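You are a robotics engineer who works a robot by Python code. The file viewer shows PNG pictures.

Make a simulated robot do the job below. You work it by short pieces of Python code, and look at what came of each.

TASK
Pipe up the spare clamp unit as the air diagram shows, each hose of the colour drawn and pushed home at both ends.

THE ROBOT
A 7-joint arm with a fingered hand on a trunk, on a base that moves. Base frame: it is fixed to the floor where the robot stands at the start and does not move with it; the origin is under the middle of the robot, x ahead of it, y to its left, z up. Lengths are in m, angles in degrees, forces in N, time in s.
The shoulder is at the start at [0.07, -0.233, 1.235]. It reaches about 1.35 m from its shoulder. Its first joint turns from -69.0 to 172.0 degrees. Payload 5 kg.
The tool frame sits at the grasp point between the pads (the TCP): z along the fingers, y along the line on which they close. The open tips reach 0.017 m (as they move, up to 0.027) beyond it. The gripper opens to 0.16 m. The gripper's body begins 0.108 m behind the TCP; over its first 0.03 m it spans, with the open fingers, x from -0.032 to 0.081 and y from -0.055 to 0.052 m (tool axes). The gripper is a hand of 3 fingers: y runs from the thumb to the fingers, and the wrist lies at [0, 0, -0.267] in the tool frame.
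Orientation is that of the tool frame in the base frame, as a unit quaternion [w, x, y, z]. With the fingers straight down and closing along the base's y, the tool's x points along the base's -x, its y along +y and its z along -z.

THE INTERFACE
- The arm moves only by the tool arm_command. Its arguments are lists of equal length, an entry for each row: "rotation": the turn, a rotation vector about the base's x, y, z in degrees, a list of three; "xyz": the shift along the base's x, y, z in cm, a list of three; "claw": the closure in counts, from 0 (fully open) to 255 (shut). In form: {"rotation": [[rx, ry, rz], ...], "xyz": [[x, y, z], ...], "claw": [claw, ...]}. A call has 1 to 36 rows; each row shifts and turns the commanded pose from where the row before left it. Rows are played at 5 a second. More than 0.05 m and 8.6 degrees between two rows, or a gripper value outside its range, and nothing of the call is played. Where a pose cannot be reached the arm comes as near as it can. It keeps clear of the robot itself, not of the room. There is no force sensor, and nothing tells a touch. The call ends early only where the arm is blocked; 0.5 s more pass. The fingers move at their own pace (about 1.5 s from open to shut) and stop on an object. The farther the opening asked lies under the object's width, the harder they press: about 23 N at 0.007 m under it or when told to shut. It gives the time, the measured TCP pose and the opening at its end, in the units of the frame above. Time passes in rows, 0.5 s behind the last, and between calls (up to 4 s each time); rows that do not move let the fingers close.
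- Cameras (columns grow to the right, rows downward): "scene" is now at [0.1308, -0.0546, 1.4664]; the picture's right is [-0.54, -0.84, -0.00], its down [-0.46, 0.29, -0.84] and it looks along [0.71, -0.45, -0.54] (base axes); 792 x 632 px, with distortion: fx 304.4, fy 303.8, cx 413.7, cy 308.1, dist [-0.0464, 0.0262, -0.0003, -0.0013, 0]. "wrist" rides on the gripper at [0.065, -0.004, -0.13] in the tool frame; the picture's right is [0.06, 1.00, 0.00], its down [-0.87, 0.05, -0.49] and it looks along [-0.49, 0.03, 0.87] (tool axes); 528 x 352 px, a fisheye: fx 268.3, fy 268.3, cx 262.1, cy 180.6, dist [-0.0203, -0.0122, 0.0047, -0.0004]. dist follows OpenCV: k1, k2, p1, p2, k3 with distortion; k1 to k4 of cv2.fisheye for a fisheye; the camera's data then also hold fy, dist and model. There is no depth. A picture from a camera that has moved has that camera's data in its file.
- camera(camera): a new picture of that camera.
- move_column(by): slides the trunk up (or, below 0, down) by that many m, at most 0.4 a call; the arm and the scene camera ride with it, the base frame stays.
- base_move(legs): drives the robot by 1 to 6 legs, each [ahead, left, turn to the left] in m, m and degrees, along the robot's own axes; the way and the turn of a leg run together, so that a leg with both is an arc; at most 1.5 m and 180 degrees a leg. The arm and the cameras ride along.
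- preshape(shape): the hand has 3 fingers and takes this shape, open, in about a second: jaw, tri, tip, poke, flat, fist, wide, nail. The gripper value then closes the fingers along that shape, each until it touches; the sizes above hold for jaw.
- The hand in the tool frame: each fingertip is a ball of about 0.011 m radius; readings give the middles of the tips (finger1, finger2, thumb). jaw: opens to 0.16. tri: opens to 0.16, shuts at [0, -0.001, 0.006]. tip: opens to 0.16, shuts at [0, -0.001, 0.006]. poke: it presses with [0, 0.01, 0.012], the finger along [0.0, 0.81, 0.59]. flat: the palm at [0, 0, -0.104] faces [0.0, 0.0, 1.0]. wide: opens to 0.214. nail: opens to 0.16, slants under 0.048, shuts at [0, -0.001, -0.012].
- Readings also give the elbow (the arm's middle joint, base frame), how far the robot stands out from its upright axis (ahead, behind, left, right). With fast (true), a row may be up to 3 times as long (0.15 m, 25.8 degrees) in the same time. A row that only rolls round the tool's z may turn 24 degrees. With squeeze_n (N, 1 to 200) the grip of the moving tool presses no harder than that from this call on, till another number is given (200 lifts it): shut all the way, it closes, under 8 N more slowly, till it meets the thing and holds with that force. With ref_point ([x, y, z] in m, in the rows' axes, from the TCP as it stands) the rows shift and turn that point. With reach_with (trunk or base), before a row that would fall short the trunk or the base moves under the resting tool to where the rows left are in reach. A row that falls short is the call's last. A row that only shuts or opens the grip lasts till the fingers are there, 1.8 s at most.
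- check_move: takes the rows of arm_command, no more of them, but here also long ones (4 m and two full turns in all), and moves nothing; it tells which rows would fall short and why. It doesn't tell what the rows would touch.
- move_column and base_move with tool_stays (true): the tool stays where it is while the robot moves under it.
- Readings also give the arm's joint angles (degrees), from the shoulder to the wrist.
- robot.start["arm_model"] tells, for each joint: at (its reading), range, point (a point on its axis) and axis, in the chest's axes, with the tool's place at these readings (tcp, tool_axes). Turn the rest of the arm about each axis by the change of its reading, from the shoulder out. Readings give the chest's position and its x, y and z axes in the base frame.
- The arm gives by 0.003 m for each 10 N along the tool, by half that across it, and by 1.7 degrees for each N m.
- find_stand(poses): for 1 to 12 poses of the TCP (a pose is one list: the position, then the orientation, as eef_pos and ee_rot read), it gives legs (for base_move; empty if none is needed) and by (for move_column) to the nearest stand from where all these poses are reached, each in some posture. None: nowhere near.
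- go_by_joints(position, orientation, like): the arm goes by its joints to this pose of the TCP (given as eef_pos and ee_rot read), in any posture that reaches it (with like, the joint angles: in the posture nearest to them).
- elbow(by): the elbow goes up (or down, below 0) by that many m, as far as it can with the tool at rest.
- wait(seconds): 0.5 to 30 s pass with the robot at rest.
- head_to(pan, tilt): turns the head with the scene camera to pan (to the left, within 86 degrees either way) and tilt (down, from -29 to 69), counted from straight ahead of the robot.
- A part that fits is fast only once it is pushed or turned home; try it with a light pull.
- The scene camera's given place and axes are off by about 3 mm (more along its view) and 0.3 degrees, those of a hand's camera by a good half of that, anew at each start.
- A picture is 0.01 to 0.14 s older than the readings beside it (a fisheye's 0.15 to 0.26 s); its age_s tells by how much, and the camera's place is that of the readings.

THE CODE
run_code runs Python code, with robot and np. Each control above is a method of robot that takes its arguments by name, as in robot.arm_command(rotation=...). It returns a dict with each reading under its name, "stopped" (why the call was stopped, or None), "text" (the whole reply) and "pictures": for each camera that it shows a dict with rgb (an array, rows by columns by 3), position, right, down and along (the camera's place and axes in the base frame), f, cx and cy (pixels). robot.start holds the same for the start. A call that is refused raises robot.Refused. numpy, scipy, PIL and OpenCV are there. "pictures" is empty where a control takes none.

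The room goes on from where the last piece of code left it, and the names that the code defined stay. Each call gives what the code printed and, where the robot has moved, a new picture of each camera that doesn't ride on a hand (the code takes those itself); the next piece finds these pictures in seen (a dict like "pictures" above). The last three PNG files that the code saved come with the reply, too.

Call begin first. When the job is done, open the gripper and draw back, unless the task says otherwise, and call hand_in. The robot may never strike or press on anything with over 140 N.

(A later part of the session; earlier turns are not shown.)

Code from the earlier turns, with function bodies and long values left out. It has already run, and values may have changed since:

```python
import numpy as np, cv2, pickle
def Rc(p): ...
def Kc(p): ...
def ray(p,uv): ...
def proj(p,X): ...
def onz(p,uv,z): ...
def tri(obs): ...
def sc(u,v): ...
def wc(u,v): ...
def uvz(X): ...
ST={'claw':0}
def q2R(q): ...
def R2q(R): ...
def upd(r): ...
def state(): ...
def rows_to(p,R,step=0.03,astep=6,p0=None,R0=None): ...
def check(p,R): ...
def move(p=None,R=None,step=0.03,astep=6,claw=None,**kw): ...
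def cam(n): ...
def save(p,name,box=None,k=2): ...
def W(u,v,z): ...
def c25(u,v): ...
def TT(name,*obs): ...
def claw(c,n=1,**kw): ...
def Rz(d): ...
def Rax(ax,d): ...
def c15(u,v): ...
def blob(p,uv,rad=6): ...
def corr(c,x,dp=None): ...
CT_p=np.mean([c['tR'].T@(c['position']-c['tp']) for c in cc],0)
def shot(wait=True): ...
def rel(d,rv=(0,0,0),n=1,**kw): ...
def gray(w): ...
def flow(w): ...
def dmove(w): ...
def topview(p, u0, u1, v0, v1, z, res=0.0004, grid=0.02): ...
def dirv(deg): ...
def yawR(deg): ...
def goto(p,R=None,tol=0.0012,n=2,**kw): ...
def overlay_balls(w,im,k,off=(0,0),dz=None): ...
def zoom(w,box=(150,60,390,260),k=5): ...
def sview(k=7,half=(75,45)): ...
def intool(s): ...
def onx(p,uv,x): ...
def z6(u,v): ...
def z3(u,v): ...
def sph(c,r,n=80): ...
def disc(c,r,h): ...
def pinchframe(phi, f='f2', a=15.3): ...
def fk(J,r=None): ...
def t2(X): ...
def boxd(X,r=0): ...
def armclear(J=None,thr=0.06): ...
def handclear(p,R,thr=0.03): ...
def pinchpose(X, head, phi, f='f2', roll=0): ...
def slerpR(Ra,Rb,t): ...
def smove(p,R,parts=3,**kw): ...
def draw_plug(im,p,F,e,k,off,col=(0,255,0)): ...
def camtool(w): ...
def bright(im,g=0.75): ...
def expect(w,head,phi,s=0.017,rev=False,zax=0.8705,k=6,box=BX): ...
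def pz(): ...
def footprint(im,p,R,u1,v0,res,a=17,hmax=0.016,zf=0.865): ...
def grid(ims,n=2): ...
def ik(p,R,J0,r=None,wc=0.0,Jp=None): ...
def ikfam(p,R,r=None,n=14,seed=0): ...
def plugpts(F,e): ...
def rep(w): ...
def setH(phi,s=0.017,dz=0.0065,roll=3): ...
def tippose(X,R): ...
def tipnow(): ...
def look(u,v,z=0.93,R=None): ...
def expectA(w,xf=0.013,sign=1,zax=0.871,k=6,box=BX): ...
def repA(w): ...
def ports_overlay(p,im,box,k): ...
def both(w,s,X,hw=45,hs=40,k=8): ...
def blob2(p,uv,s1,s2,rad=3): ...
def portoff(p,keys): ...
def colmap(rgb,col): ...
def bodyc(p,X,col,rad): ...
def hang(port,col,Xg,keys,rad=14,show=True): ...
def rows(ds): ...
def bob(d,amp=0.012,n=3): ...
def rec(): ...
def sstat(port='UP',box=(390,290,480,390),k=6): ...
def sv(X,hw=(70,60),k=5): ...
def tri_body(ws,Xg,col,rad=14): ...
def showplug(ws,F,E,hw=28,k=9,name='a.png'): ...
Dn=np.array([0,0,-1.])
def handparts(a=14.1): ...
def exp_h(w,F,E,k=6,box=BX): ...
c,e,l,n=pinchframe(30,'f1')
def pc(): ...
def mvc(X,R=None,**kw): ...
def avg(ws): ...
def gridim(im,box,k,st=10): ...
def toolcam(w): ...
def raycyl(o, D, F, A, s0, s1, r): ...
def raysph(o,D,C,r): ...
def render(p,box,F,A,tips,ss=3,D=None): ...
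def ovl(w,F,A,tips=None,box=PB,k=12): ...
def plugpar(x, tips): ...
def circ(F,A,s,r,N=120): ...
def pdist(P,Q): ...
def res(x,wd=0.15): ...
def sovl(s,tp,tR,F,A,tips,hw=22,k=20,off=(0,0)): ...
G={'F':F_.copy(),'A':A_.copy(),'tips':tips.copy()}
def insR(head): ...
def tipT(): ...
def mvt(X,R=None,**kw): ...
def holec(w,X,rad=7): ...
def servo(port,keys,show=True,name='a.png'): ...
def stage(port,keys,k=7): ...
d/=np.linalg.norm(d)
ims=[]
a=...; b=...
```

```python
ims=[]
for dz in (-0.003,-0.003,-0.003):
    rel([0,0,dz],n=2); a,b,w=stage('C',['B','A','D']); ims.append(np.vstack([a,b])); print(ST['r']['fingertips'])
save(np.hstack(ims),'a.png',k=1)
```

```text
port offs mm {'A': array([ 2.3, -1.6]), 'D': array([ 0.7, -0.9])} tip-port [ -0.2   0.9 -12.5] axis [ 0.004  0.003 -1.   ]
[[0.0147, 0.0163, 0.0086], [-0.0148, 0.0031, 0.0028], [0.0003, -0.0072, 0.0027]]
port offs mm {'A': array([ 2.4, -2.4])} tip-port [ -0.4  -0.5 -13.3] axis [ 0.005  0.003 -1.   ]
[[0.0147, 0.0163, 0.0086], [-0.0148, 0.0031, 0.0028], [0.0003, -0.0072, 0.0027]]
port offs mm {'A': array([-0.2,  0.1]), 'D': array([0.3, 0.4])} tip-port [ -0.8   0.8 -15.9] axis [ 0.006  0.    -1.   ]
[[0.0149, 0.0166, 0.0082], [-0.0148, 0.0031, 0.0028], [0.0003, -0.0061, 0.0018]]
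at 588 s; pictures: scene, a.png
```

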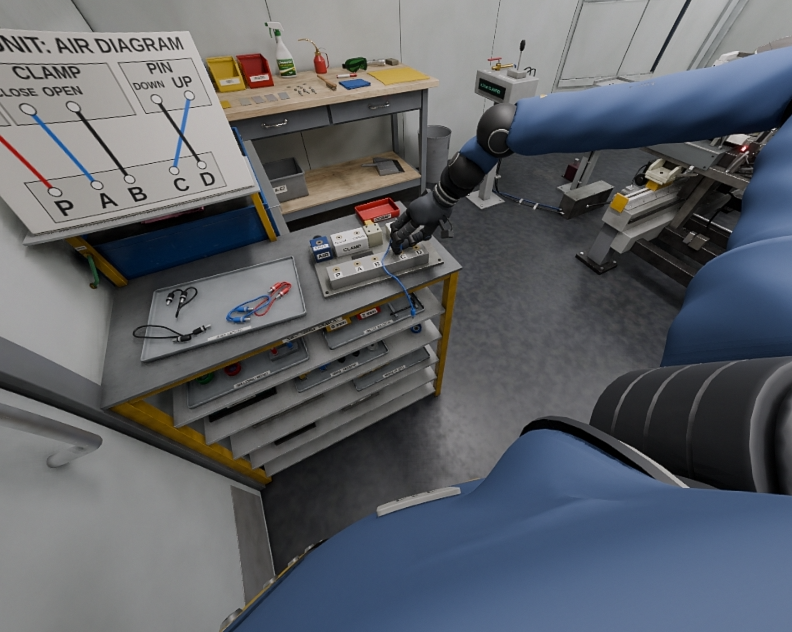

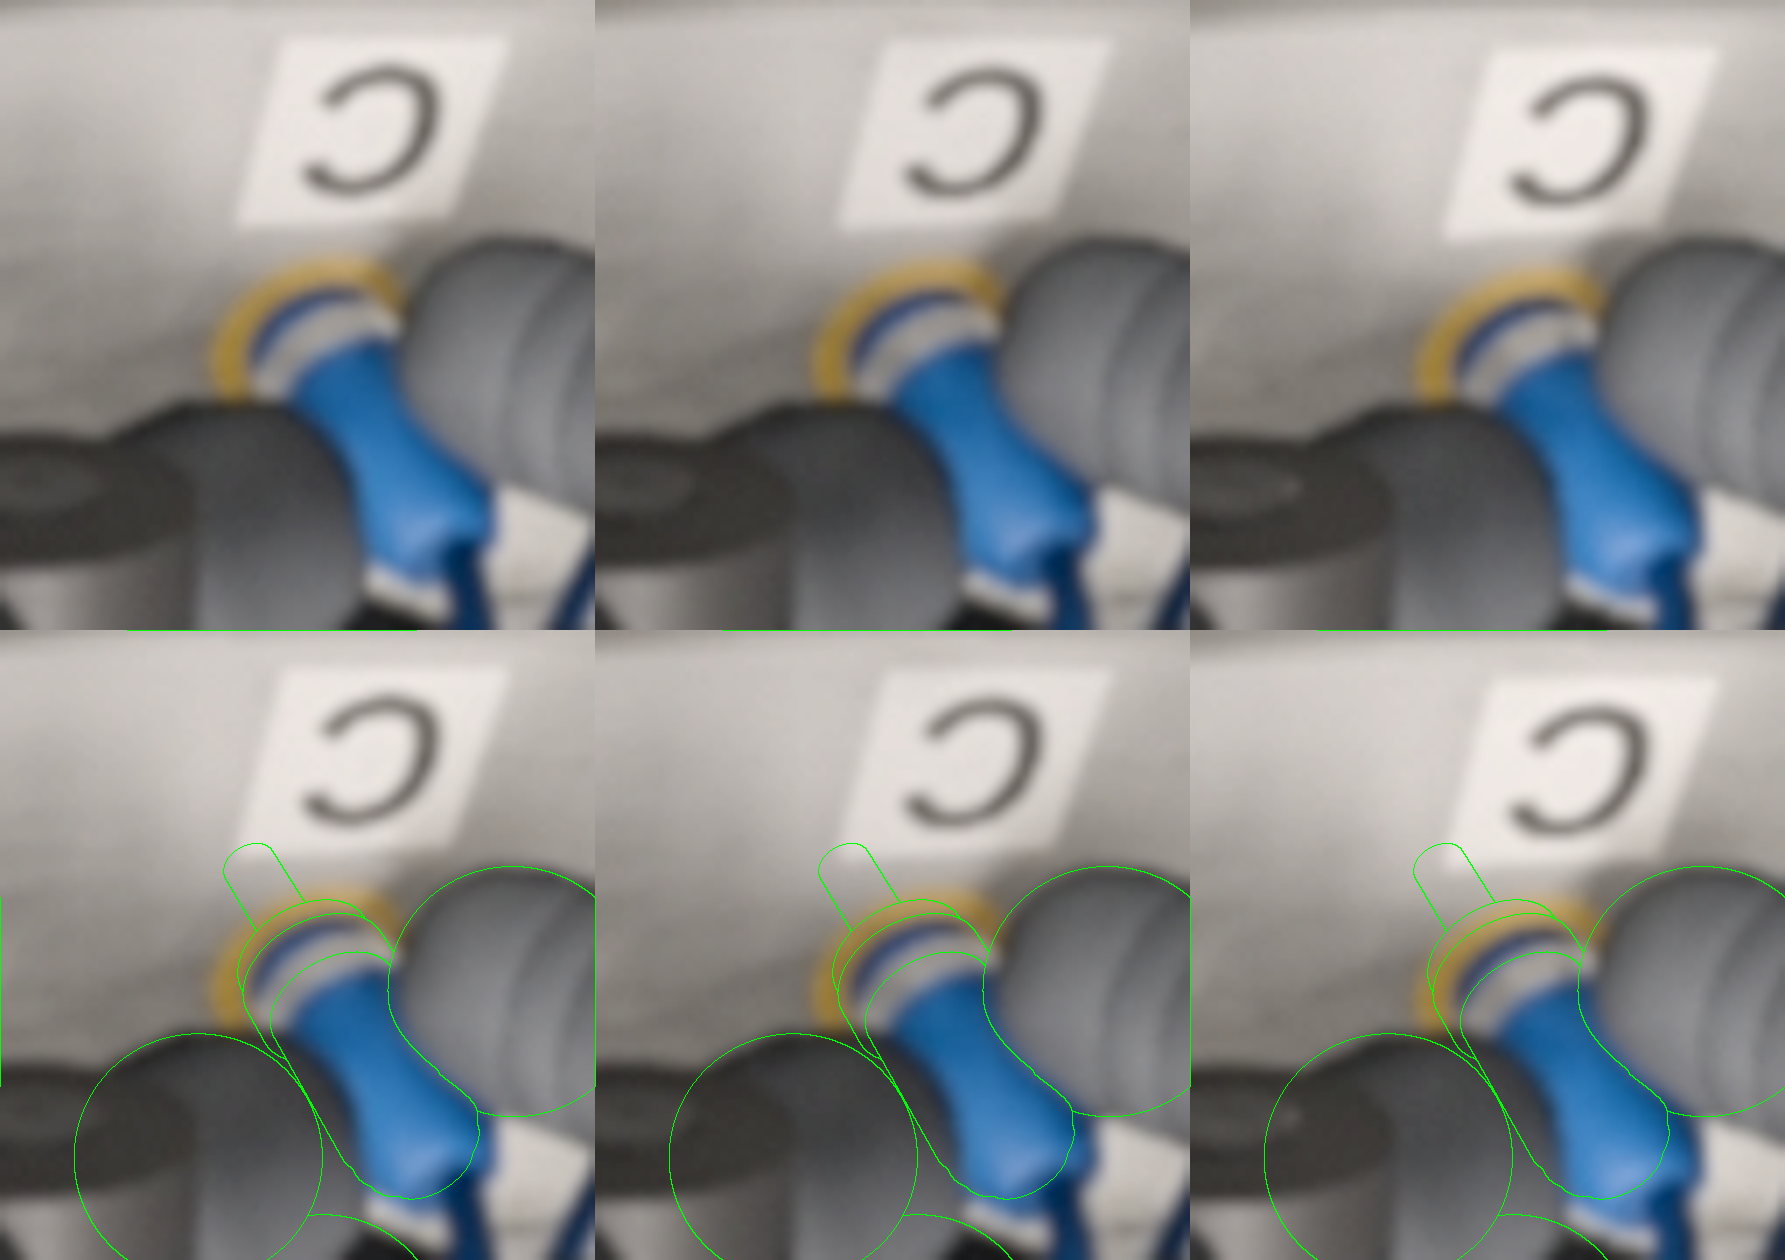

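```python
ims=[]
for dz in (0.006,0.003,0.002):
    rel([0,0,dz],n=2); a,b,w=stage('C',['B','A','D']); ims.append(a); print(ST['r']['fingertips'])
save(np.hstack(ims),'a.png',k=1)
```

```text
port offs mm {'A': array([ 2.6, -0.6])} tip-port [  0.4   1.1 -14.1] axis [ 0.001  0.004 -1.   ]
[[0.0148, 0.016, 0.0075], [-0.0148, 0.0031, 0.0028], [0.0003, -0.0061, 0.0018]]
port offs mm {'A': array([ 3.3, -1. ]), 'D': array([ 1.4, -0.7])} tip-port [ -0.2   1.4 -13.1] axis [ 0.     0.004 -1.   ]
[[0.0148, 0.016, 0.0075], [-0.0148, 0.0031, 0.0028], [-0.0003, -0.0071, 0.0023]]
port offs mm {'A': array([ 3.2, -1. ])} tip-port [ -0.1   1.3 -12.8] axis [-0.001  0.004 -1.   ]
[[0.0148, 0.016, 0.0075], [-0.0148, 0.0031, 0.0028], [-0.0003, -0.0071, 0.0023]]
at 592 s; pictures: scene, a.png
```

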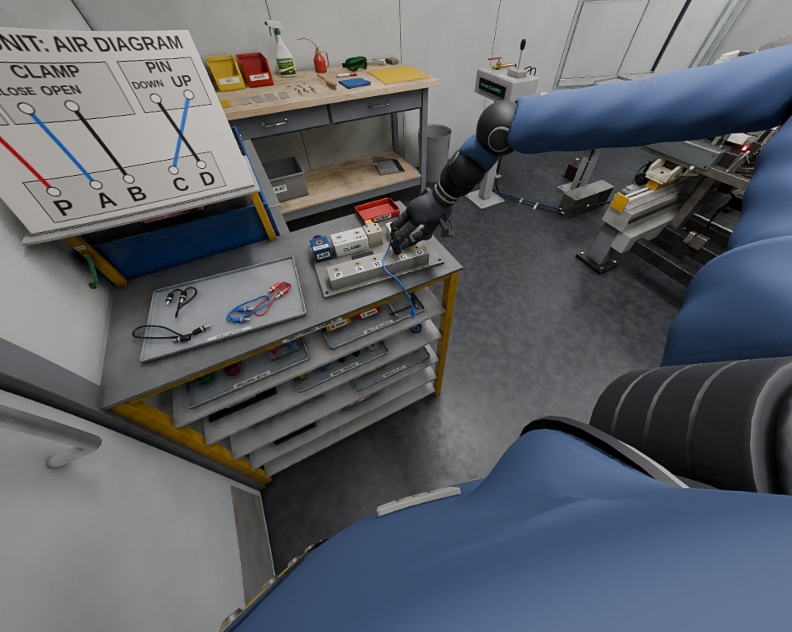

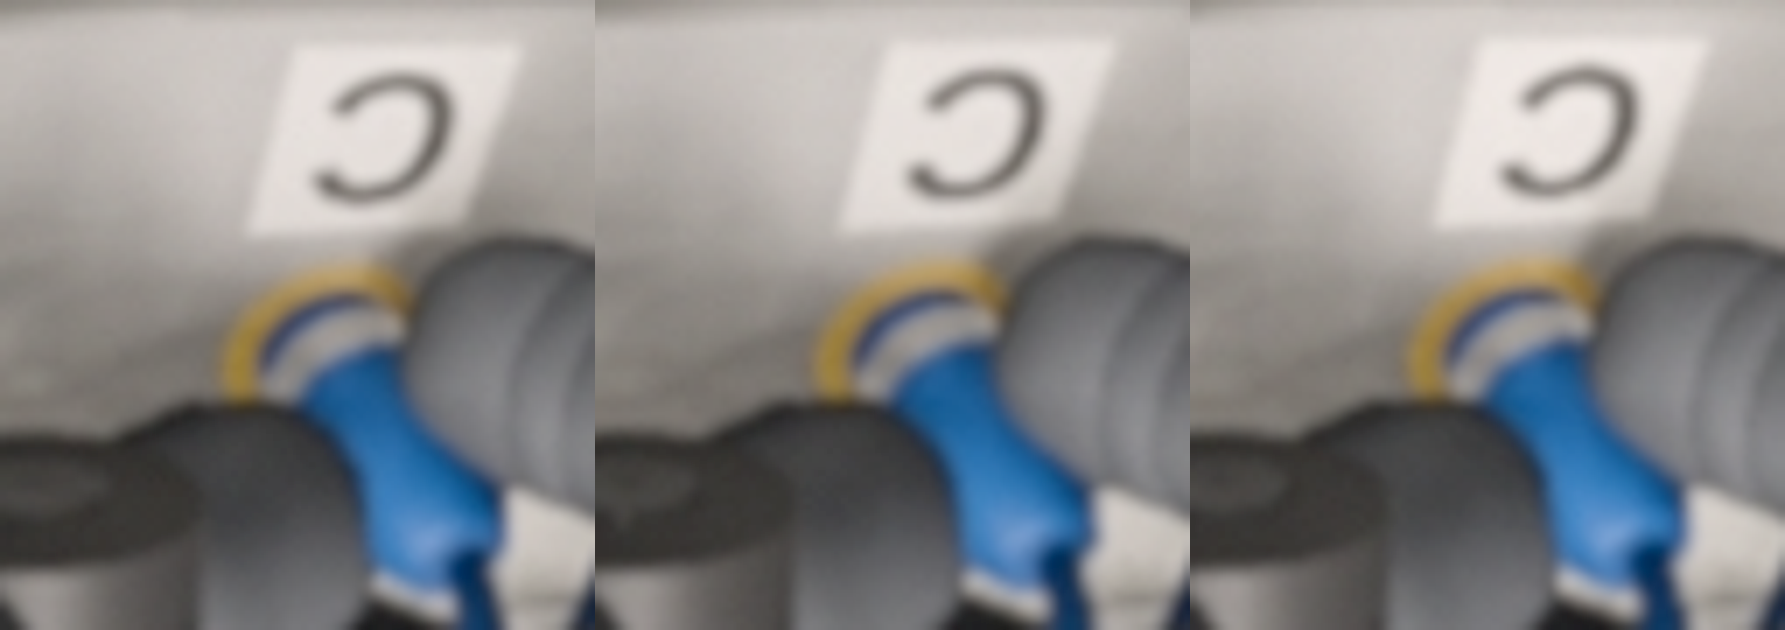

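```python
ims=[]
for dz in (0.003,-0.008,0.0045):
    rel([0,0,dz],n=2); a,b,w=stage('C',['B','A','D']); ims.append(a); print(ST['r']['fingertips'])
save(np.hstack(ims),'a.png',k=1)
```

```text
port offs mm {'A': array([ 2. , -2.4]), 'D': array([ 0.6, -1.7])} tip-port [ -0.5   0.1 -11.9] axis [-0.002  0.004 -1.   ]
[[0.0148, 0.016, 0.0075], [-0.0149, 0.0014, 0.0034], [-0.0003, -0.0071, 0.0023]]
port offs mm {'A': array([-0.4, -0.3]), 'D': array([0.1, 0. ])} tip-port [ -0.7   0.6 -14.3] axis [ 0.001  0.001 -1.   ]
[[0.0148, 0.016, 0.0075], [-0.0149, 0.0014, 0.0034], [-0.0003, -0.0071, 0.0023]]
port offs mm {'A': array([1.3, 0.3]), 'D': array([0.2, 0.5])} tip-port [ -1.    2.3 -12.9] axis [ 0.     0.003 -1.   ]
[[0.0148, 0.016, 0.0075], [-0.0149, 0.0014, 0.0034], [-0.0003, -0.0071, 0.0023]]
at 596 s; pictures: scene, a.png
```

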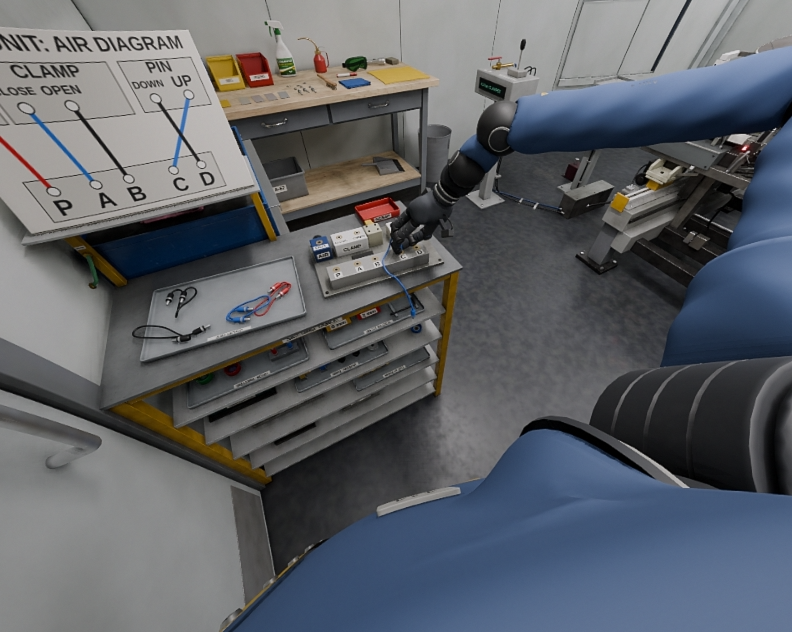

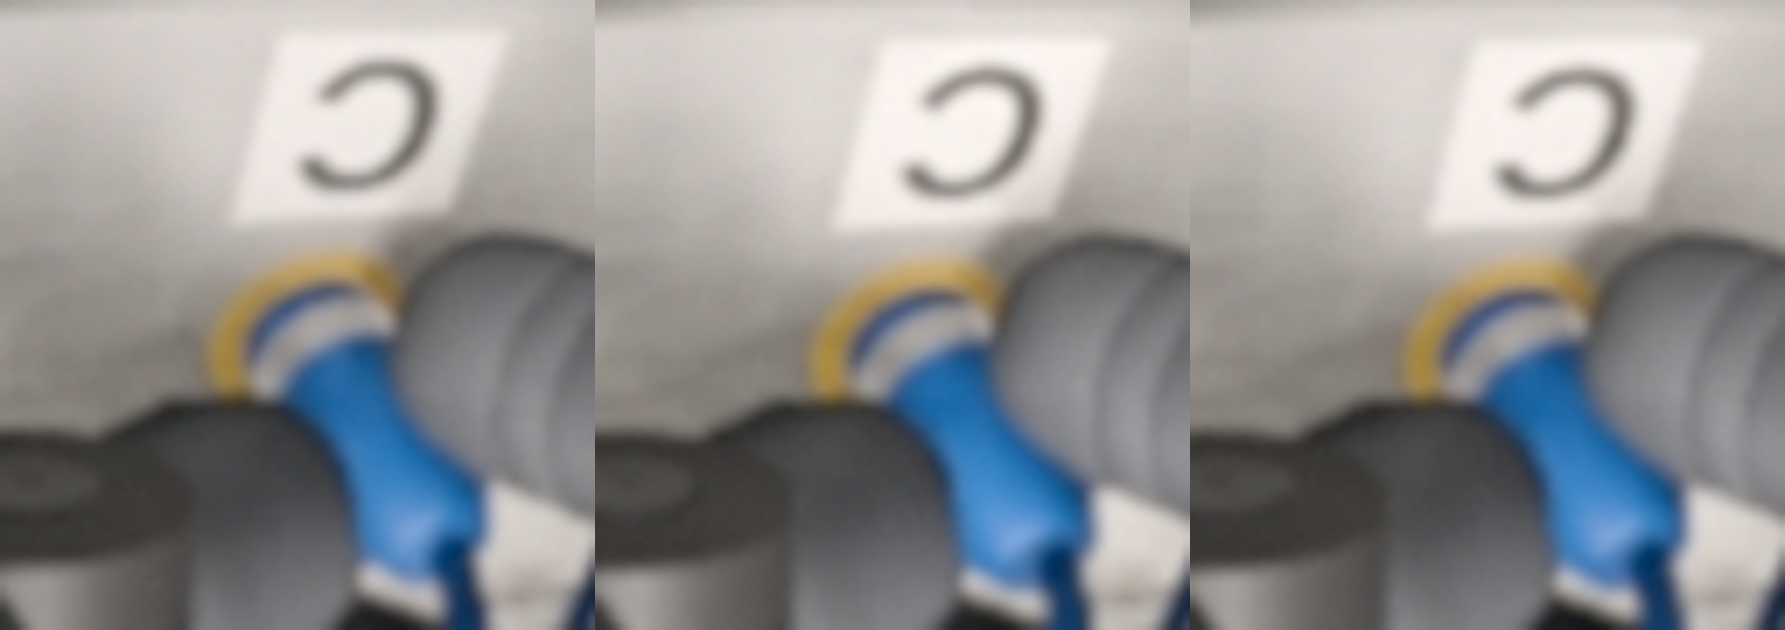

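```python
def release(lift=0.03):
    upd(robot.arm_command(rotation=[[0,0,0]]*4,xyz=[[0,0,0.1],[0,0,0.2],[0,0,0.2],[0,0,0.3]],claw=[238,234,230,226])); ST['claw']=226
    rel([0,0,lift-0.008],n=3)
release()
w=shot(); a=w['rgb']
claw(150); w=shot(); b=w['rgb']
save(np.vstack([a,b]),'a.png',k=1.5)
```

```text
claw 150 w 0.0708 [[0.0155, 0.0436, 0.0047], [-0.0148, 0.0578, 0.0054], [-0.0003, -0.0436, 0.0057]]
at 601 s; pictures: scene, a.png
```

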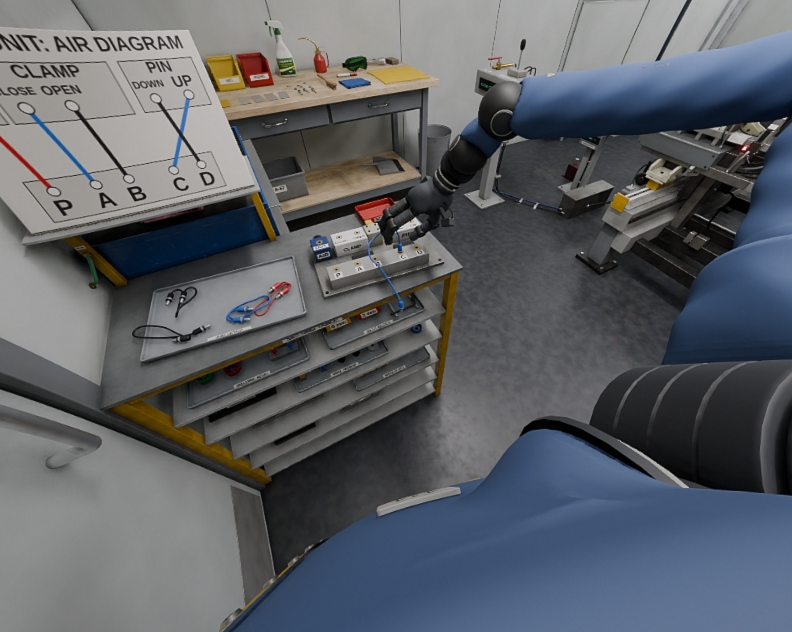

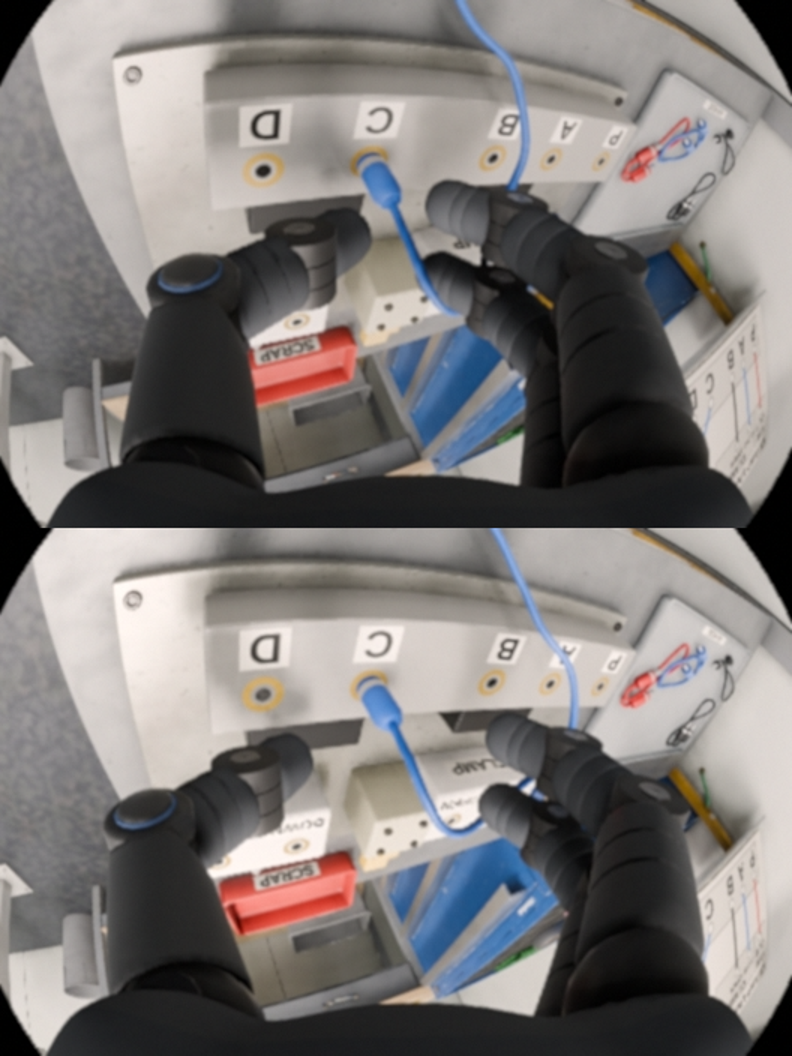

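```python
claw(205)
rel(-dirv(-55)*0.03+[0,0,0.015],n=3)
rel(-dirv(-55)*0.04+[0,0,0.05],n=4)
w=shot(); s=cam('scene'); save(w,'a.png',k=2)
q=proj(s,W(0.69,-0.05,0.86)).astype(int); save(bright(zoom(s,(q[0]-60,q[1]-60,q[0]+60,q[1]+60),8)),'b.png',k=1)
```

```text
claw 205 w 0.031 [[0.0146, 0.0284, 0.0064], [-0.0154, 0.0261, 0.0063], [0.0004, -0.0267, 0.0043]]
at 607 s; pictures: scene, a.png, b.png
```

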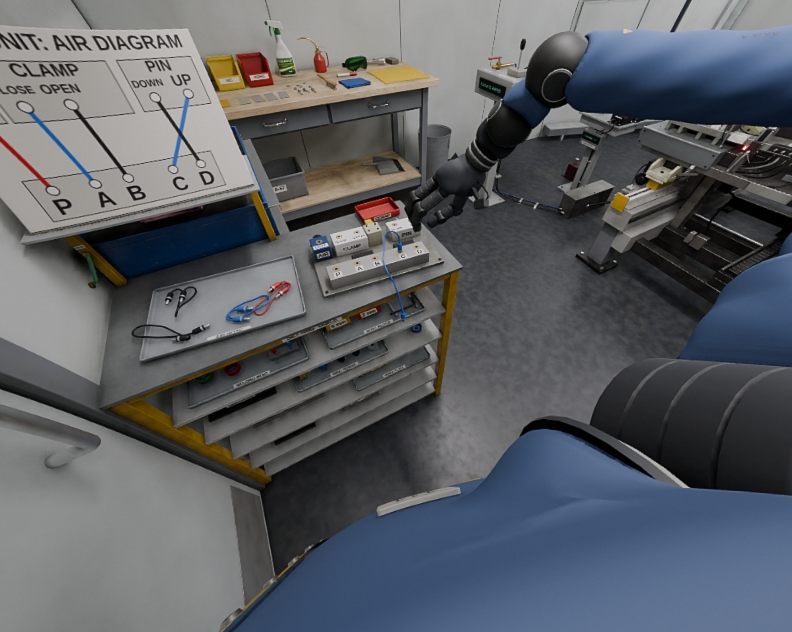

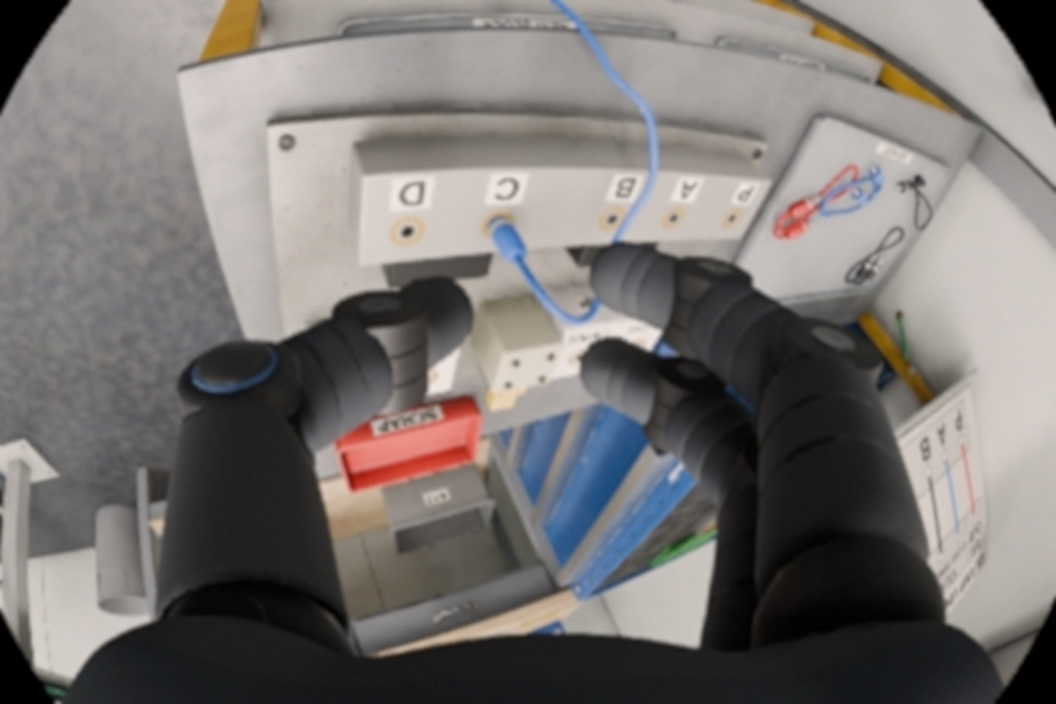

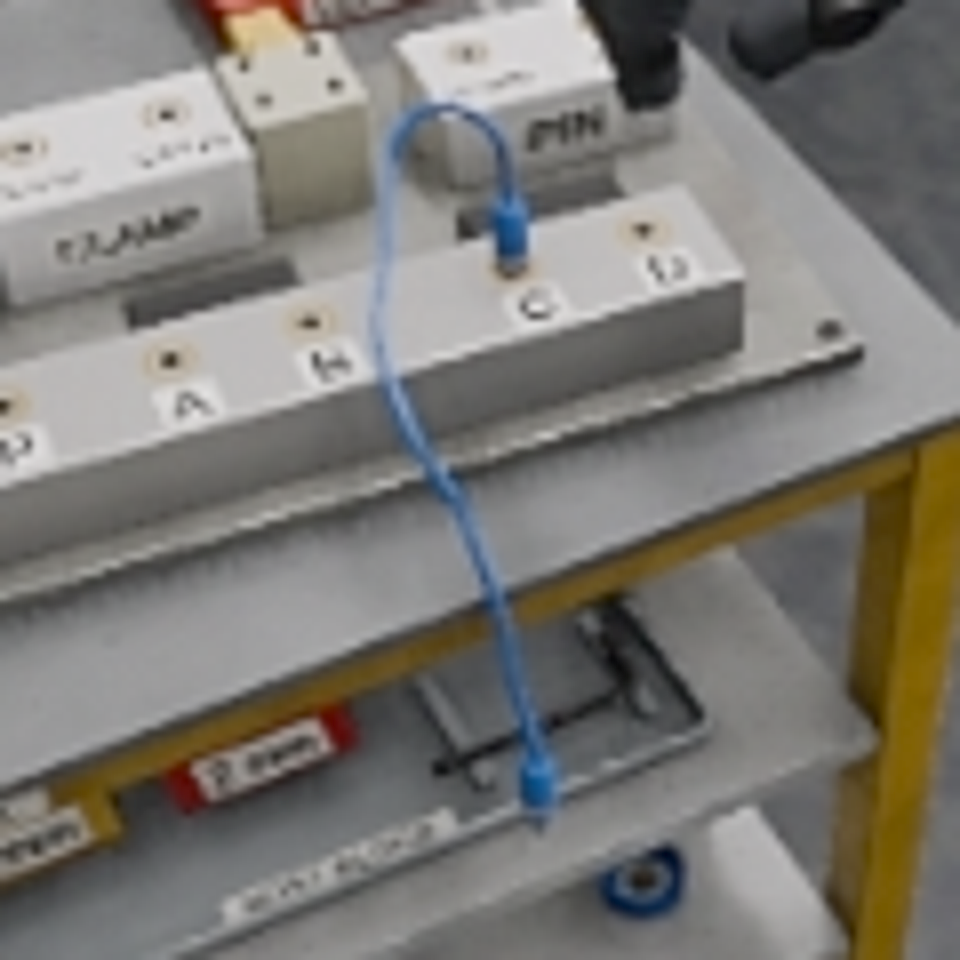

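```python
q=np.array([q[0]-60+540/8,q[1]-60+785/8]); 
for z in (0.74,0.77,0.80): print(uvz(onz(s,q,z)))
p_,R_=pinchpose(W(0.63,0.07,0.93),-50,30,'f1'); print(check(p_,R_)); move(p_,R_,step=0.02)
p_,R_=pinchpose(W(0.645,0.075,0.82),-50,30,'f1'); print(check(p_,R_),handclear(p_,R_)); move(p_,R_,step=0.02)
w=shot(); s=cam('scene'); save(w,'a.png',k=2)
```

```text
[ 0.6896 -0.0111  0.74  ]
[0.6979 0.0112 0.77  ]
[0.7061 0.0334 0.8   ]
every row is in reach
fingertips at the last pose, as now bent (base frame): [[0.639, -0.161, 0.932], [0.634, -0.188, 0.945], [0.584, -0.169, 0.925]]
at [ 0.6101 -0.1701  0.9384] err mm [ 0.  -0.2  0.3] deg 0.4 w 0.0313 J [121.5, 79.0, -121.5, 142.2, -56.8, -7.1, 49.5]
every row is in reach
fingertips at the last pose, as now bent (base frame): [[0.655, -0.162, 0.822], [0.65, -0.188, 0.835], [0.599, -0.169, 0.815]] {}
at [ 0.6257 -0.1702  0.8264] err mm [-0.2  0.6 -1.7] deg 0.3 w 0.0313 J [106.8, 76.0, -125.2, 139.9, -44.8, -20.1, 41.4]
at 616 s; pictures: scene, a.png
```

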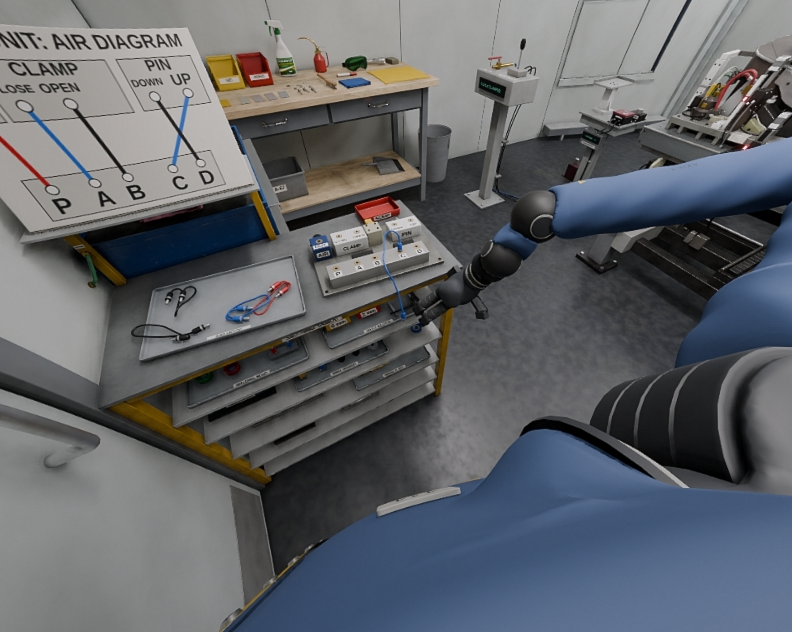

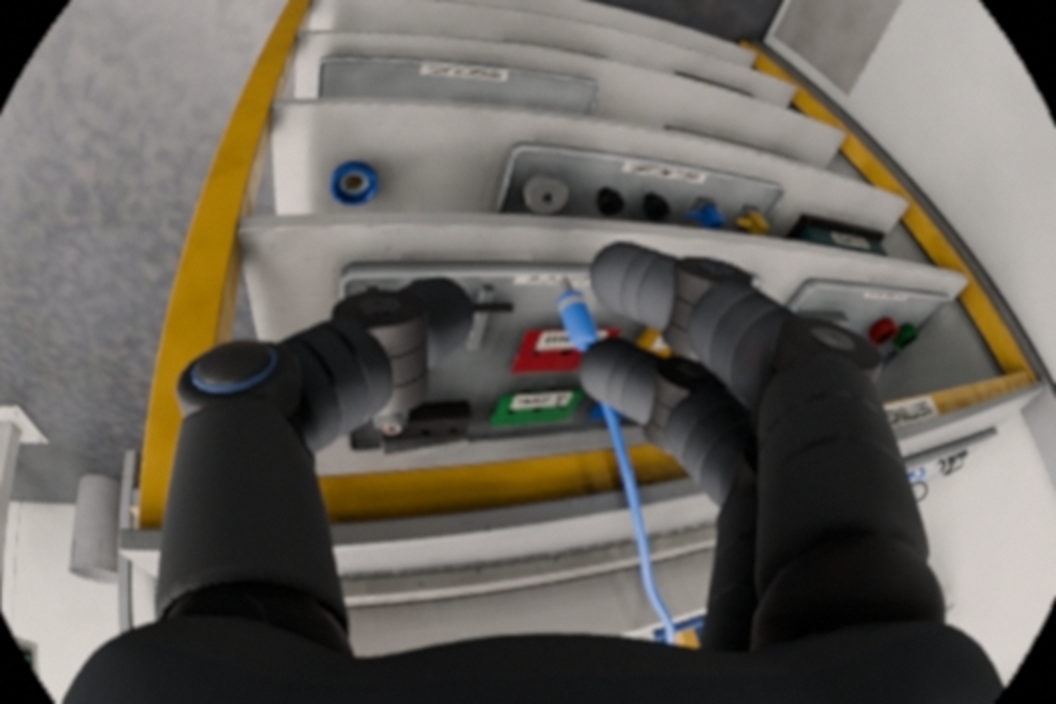

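```python
X0,_=tri([(w,(289.5,161)),(s,(404,315))]); print(uvz(X0),_)
Y=tri_body([w,s],X0,'blue',rad=7)
wA=w
for phi in (30,35,40):
    c_,e_,l_,n_=pinchframe(phi,'f1')
    print(phi,[(h,min([(v[0],k,v[1]) for k,v in handclear(*pinchpose(Y+[0,0,0.004],h,phi,'f1')).items()]+[(0.03,'','')])) for h in (-70,-60,-50,-40)])
```

```text
[0.6993 0.0194 0.7817] [array([-0.5,  1.3]), array([0. , 0.4])]
body [0.7005 0.0157 0.7804] [array([-1. ,  2.6]), array([0. , 0.9])]
30 [(-70, (0.0, 'rail', 'f2dj')), (-60, (0.001, 'rail', 'f2dj')), (-50, (0.006, 'rail', 'f2dj')), (-40, (0.002, 'rail', 'tmj'))]
35 [(-70, (0.0, 'rail', 'f2dj')), (-60, (0.003, 'rail', 'f2dj')), (-50, (0.007, 'rail', 'f2dj')), (-40, (0.004, 'rail', 'tmj'))]
40 [(-70, (0.002, 'rail', 'f2dj')), (-60, (0.006, 'rail', 'f2dj')), (-50, (0.008, 'rail', 'f2tip')), (-40, (0.006, 'rail', 'tmj'))]
at 616 s; pictures: none, as the robot has not moved
```

```python
PHI=35; c,e,l,n=pinchframe(PHI,'f1')
p_,R_=pinchpose(W(0.64,0.055,0.80),-25,PHI,'f1'); print(handclear(p_,R_)); 
if min([v[0] for v in handclear(p_,R_).values()]+[1])>0.012: move(p_,R_,step=0.02)
wB=shot()
p_,R_=pinchpose(Y+[0,0,0.006]-dirv(-50)*0.04,-50,PHI,'f1'); print(handclear(p_,R_)); move(p_,R_,step=0.015)
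wC=shot(); s=cam('scene')
ims=[]
for w in (wA,wB,wC):
    q=proj(w,Y).astype(int); box=(q[0]-35,q[1]-40,q[0]+35,q[1]+40); im=bright(zoom(w,box,8)); draw_plug(im,w,Y+Dn*0.013,Dn,8,box[:2]); ims.append(gridim(im,box,8))
save(np.hstack(ims),'a.png',k=1)
```

```text
{'table': (0.026, 'tmj')}
at [ 0.6137 -0.188   0.809 ] err mm [-1.6 -0.6  0.6] deg 0.3 w 0.0313 J [103.2, 77.7, -124.0, 129.8, -38.6, 0.3, 9.9]
{}
at [ 0.6448 -0.2069  0.7947] err mm [ 1.9  0.8 -0.1] deg 0.4 w 0.0313 J [98.5, 73.2, -123.0, 137.3, -34.7, -24.6, 36.0]
at 623 s; pictures: scene, a.png
```

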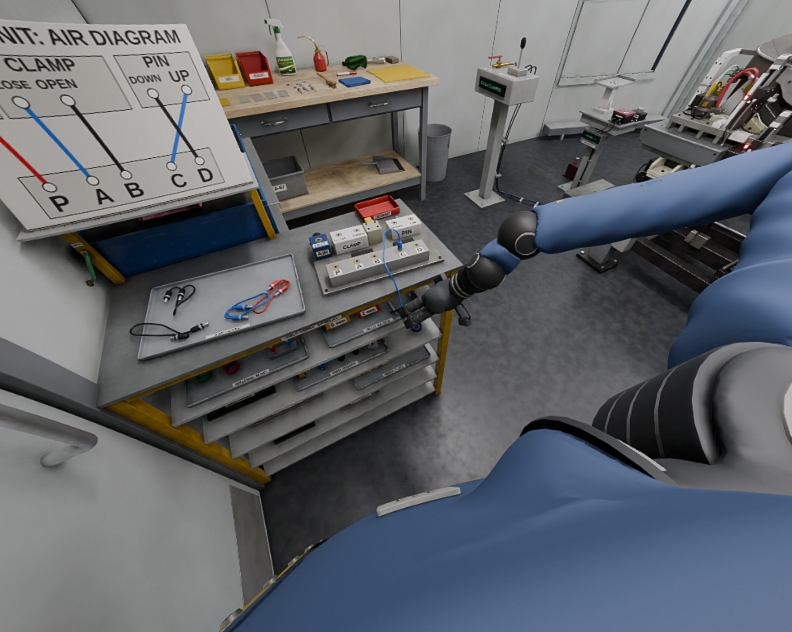

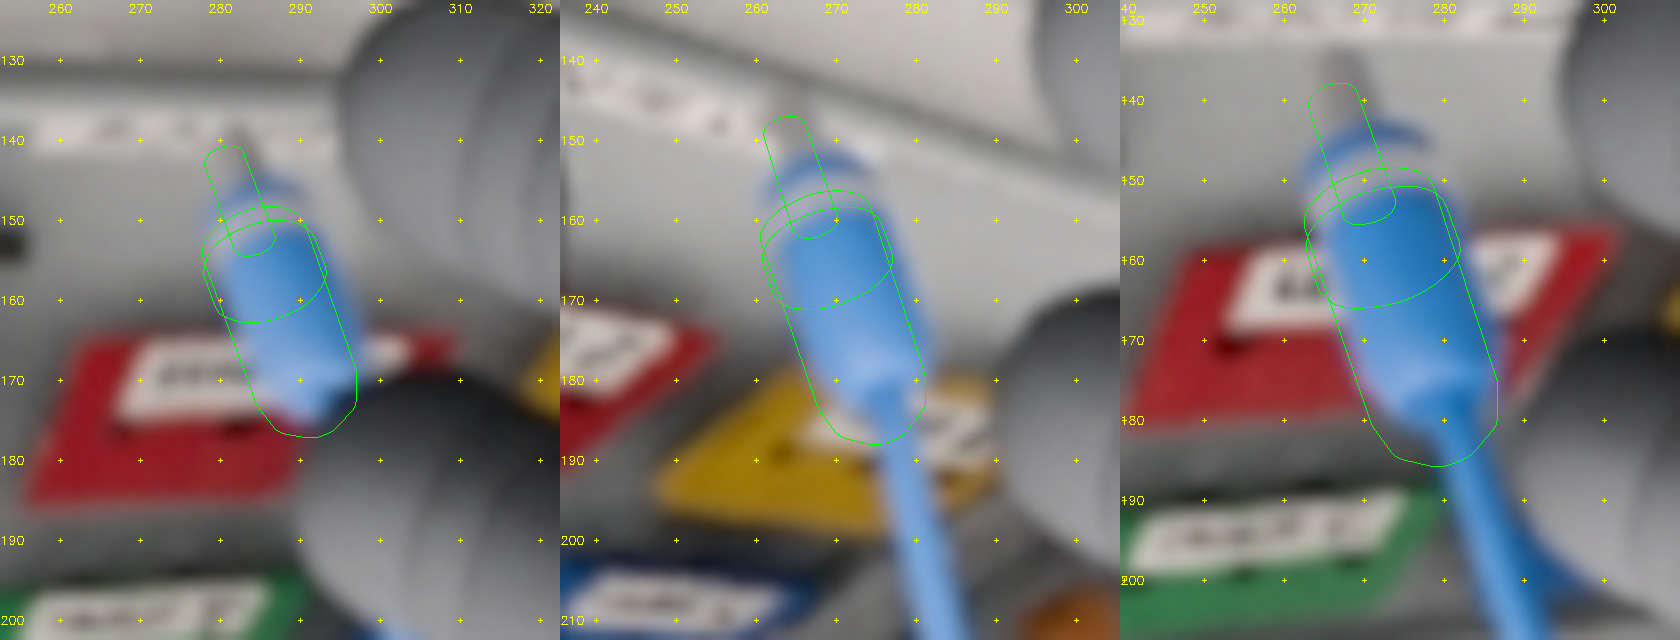

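```python
Y2,r_=tri([(w,proj(w,Y)+o) for w,o in ((wA,(0.8,-3.0)),(wB,(0.8,-4.0)),(wC,(0.8,-4.7)))]); print(uvz(Y2),r_)
Y=Y2; Xp=Y+[0,0,0.0045]
claw(222)
p_,R_=pinchpose(Xp-dirv(-50)*0.015,-50,PHI,'f1'); print(handclear(*pinchpose(Xp,-50,PHI,'f1'))); move(p_,R_,step=0.008)
def pview(k=6,box=(215,85,325,205),s_=0.017):
    w=shot(); tp,tR=camtool(w); X=tp+tR@c; print('pinch at',uvz(X)); im=bright(zoom(w,box,k)); draw_plug(im,w,X+Dn*s_,Dn,k,box[:2]); return w,im
wD,a=pview(); draw_plug(a,wD,Y+Dn*0.013,Dn,6,(215,85),col=(255,0,0))
save(a,'a.png',k=1)
```

```text
[0.7019 0.0167 0.7771] [array([-0.1, -0.5]), array([-0. ,  0.5]), array([0.1, 0.1])]
claw 222 w 0.0198 [[0.0153, 0.0194, 0.0057], [-0.0147, 0.0204, 0.0053], [-0.0002, -0.0203, 0.0046]]
{'rail': (0.009, 'f2dj'), 'table': (0.019, 'f2mj')}
at [ 0.652  -0.2312  0.7897] err mm [-0.4 -0.2 -0.3] deg 0.1 w 0.0209 J [95.7, 69.8, -122.0, 134.8, -32.6, -25.5, 36.5]
pinch at [0.6908 0.0278 0.7808]
at 627 s; pictures: scene, a.png
```

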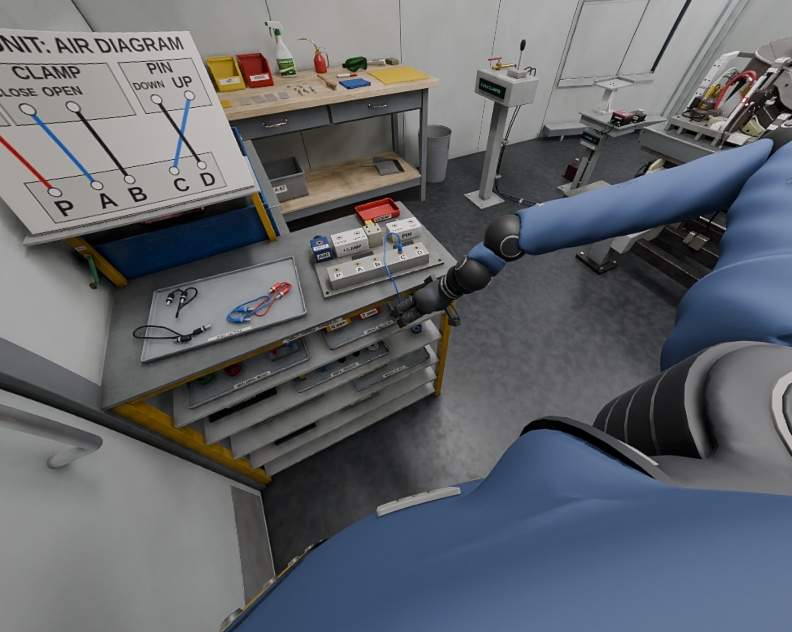

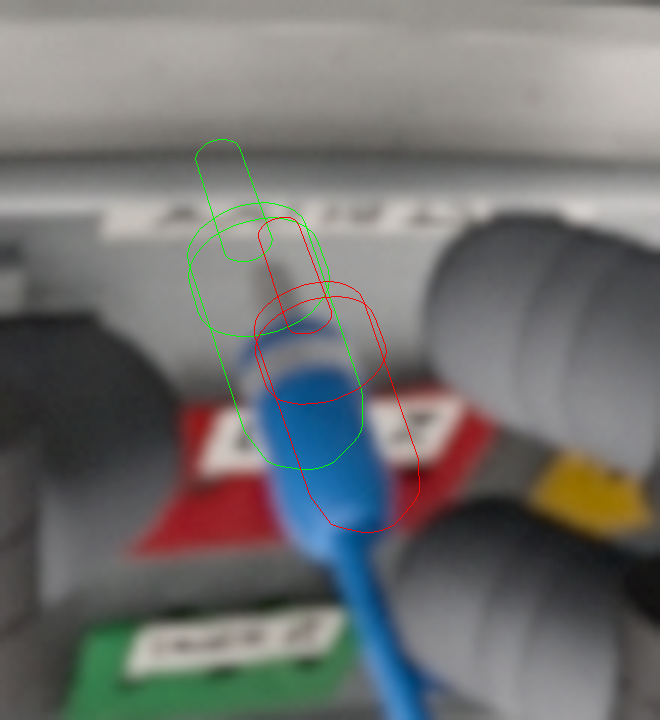

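```python
claw(188); robot.wait(seconds=1.0)
wD,a=pview(); draw_plug(a,wD,Y+Dn*0.013,Dn,6,(215,85),col=(255,0,0))
rel(dirv(-50)*0.008,n=2)
wE,b=pview(); draw_plug(b,wE,Y+Dn*0.013,Dn,6,(215,85),col=(255,0,0))
save(np.hstack([a,b]),'a.png',k=1)
```

```text
claw 188 w 0.0417 [[0.0152, 0.031, 0.0066], [-0.0147, 0.0323, 0.0067], [0.0007, -0.0335, 0.0046]]
pinch at [0.6908 0.0278 0.7809]
pinch at [0.6965 0.02   0.7808]
at 633 s; pictures: scene, a.png
```

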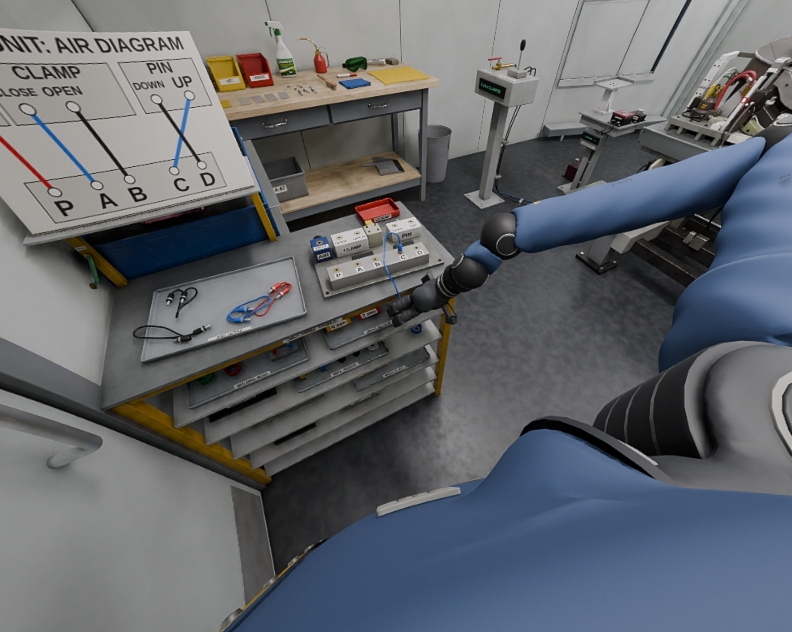

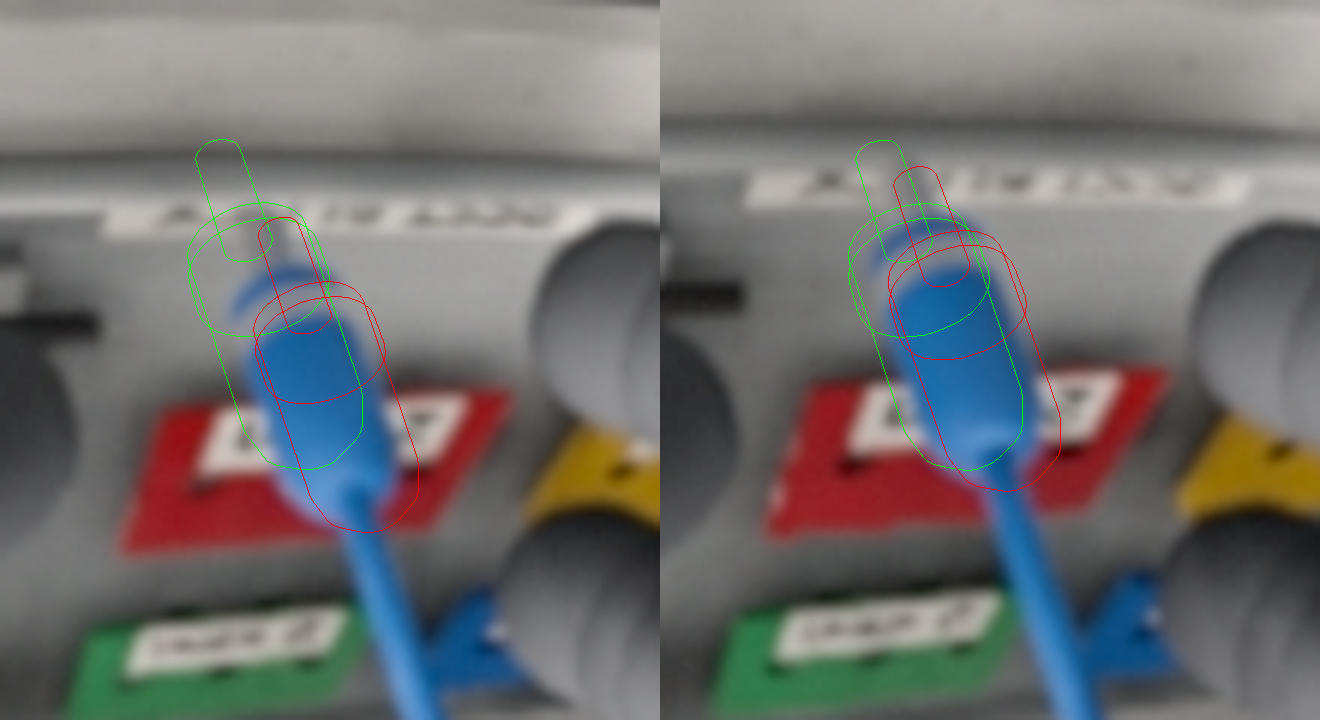

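```python
rel(dirv(-50)*0.004+dirv(40)*0.001+[0,0,-0.0005],n=2)
wF,a=pview(k=8); s=cam('scene')
tp,tR=camtool(wF)
b=sovl(s,tp,tR,c+tR.T@Dn*0.017,tR.T@Dn,wF['tips'],hw=24,k=20)
save(np.hstack([a,b]),'a.png',k=1)
```

```text
pinch at [0.6994 0.0194 0.7803]
at 635 s; pictures: scene, a.png
```

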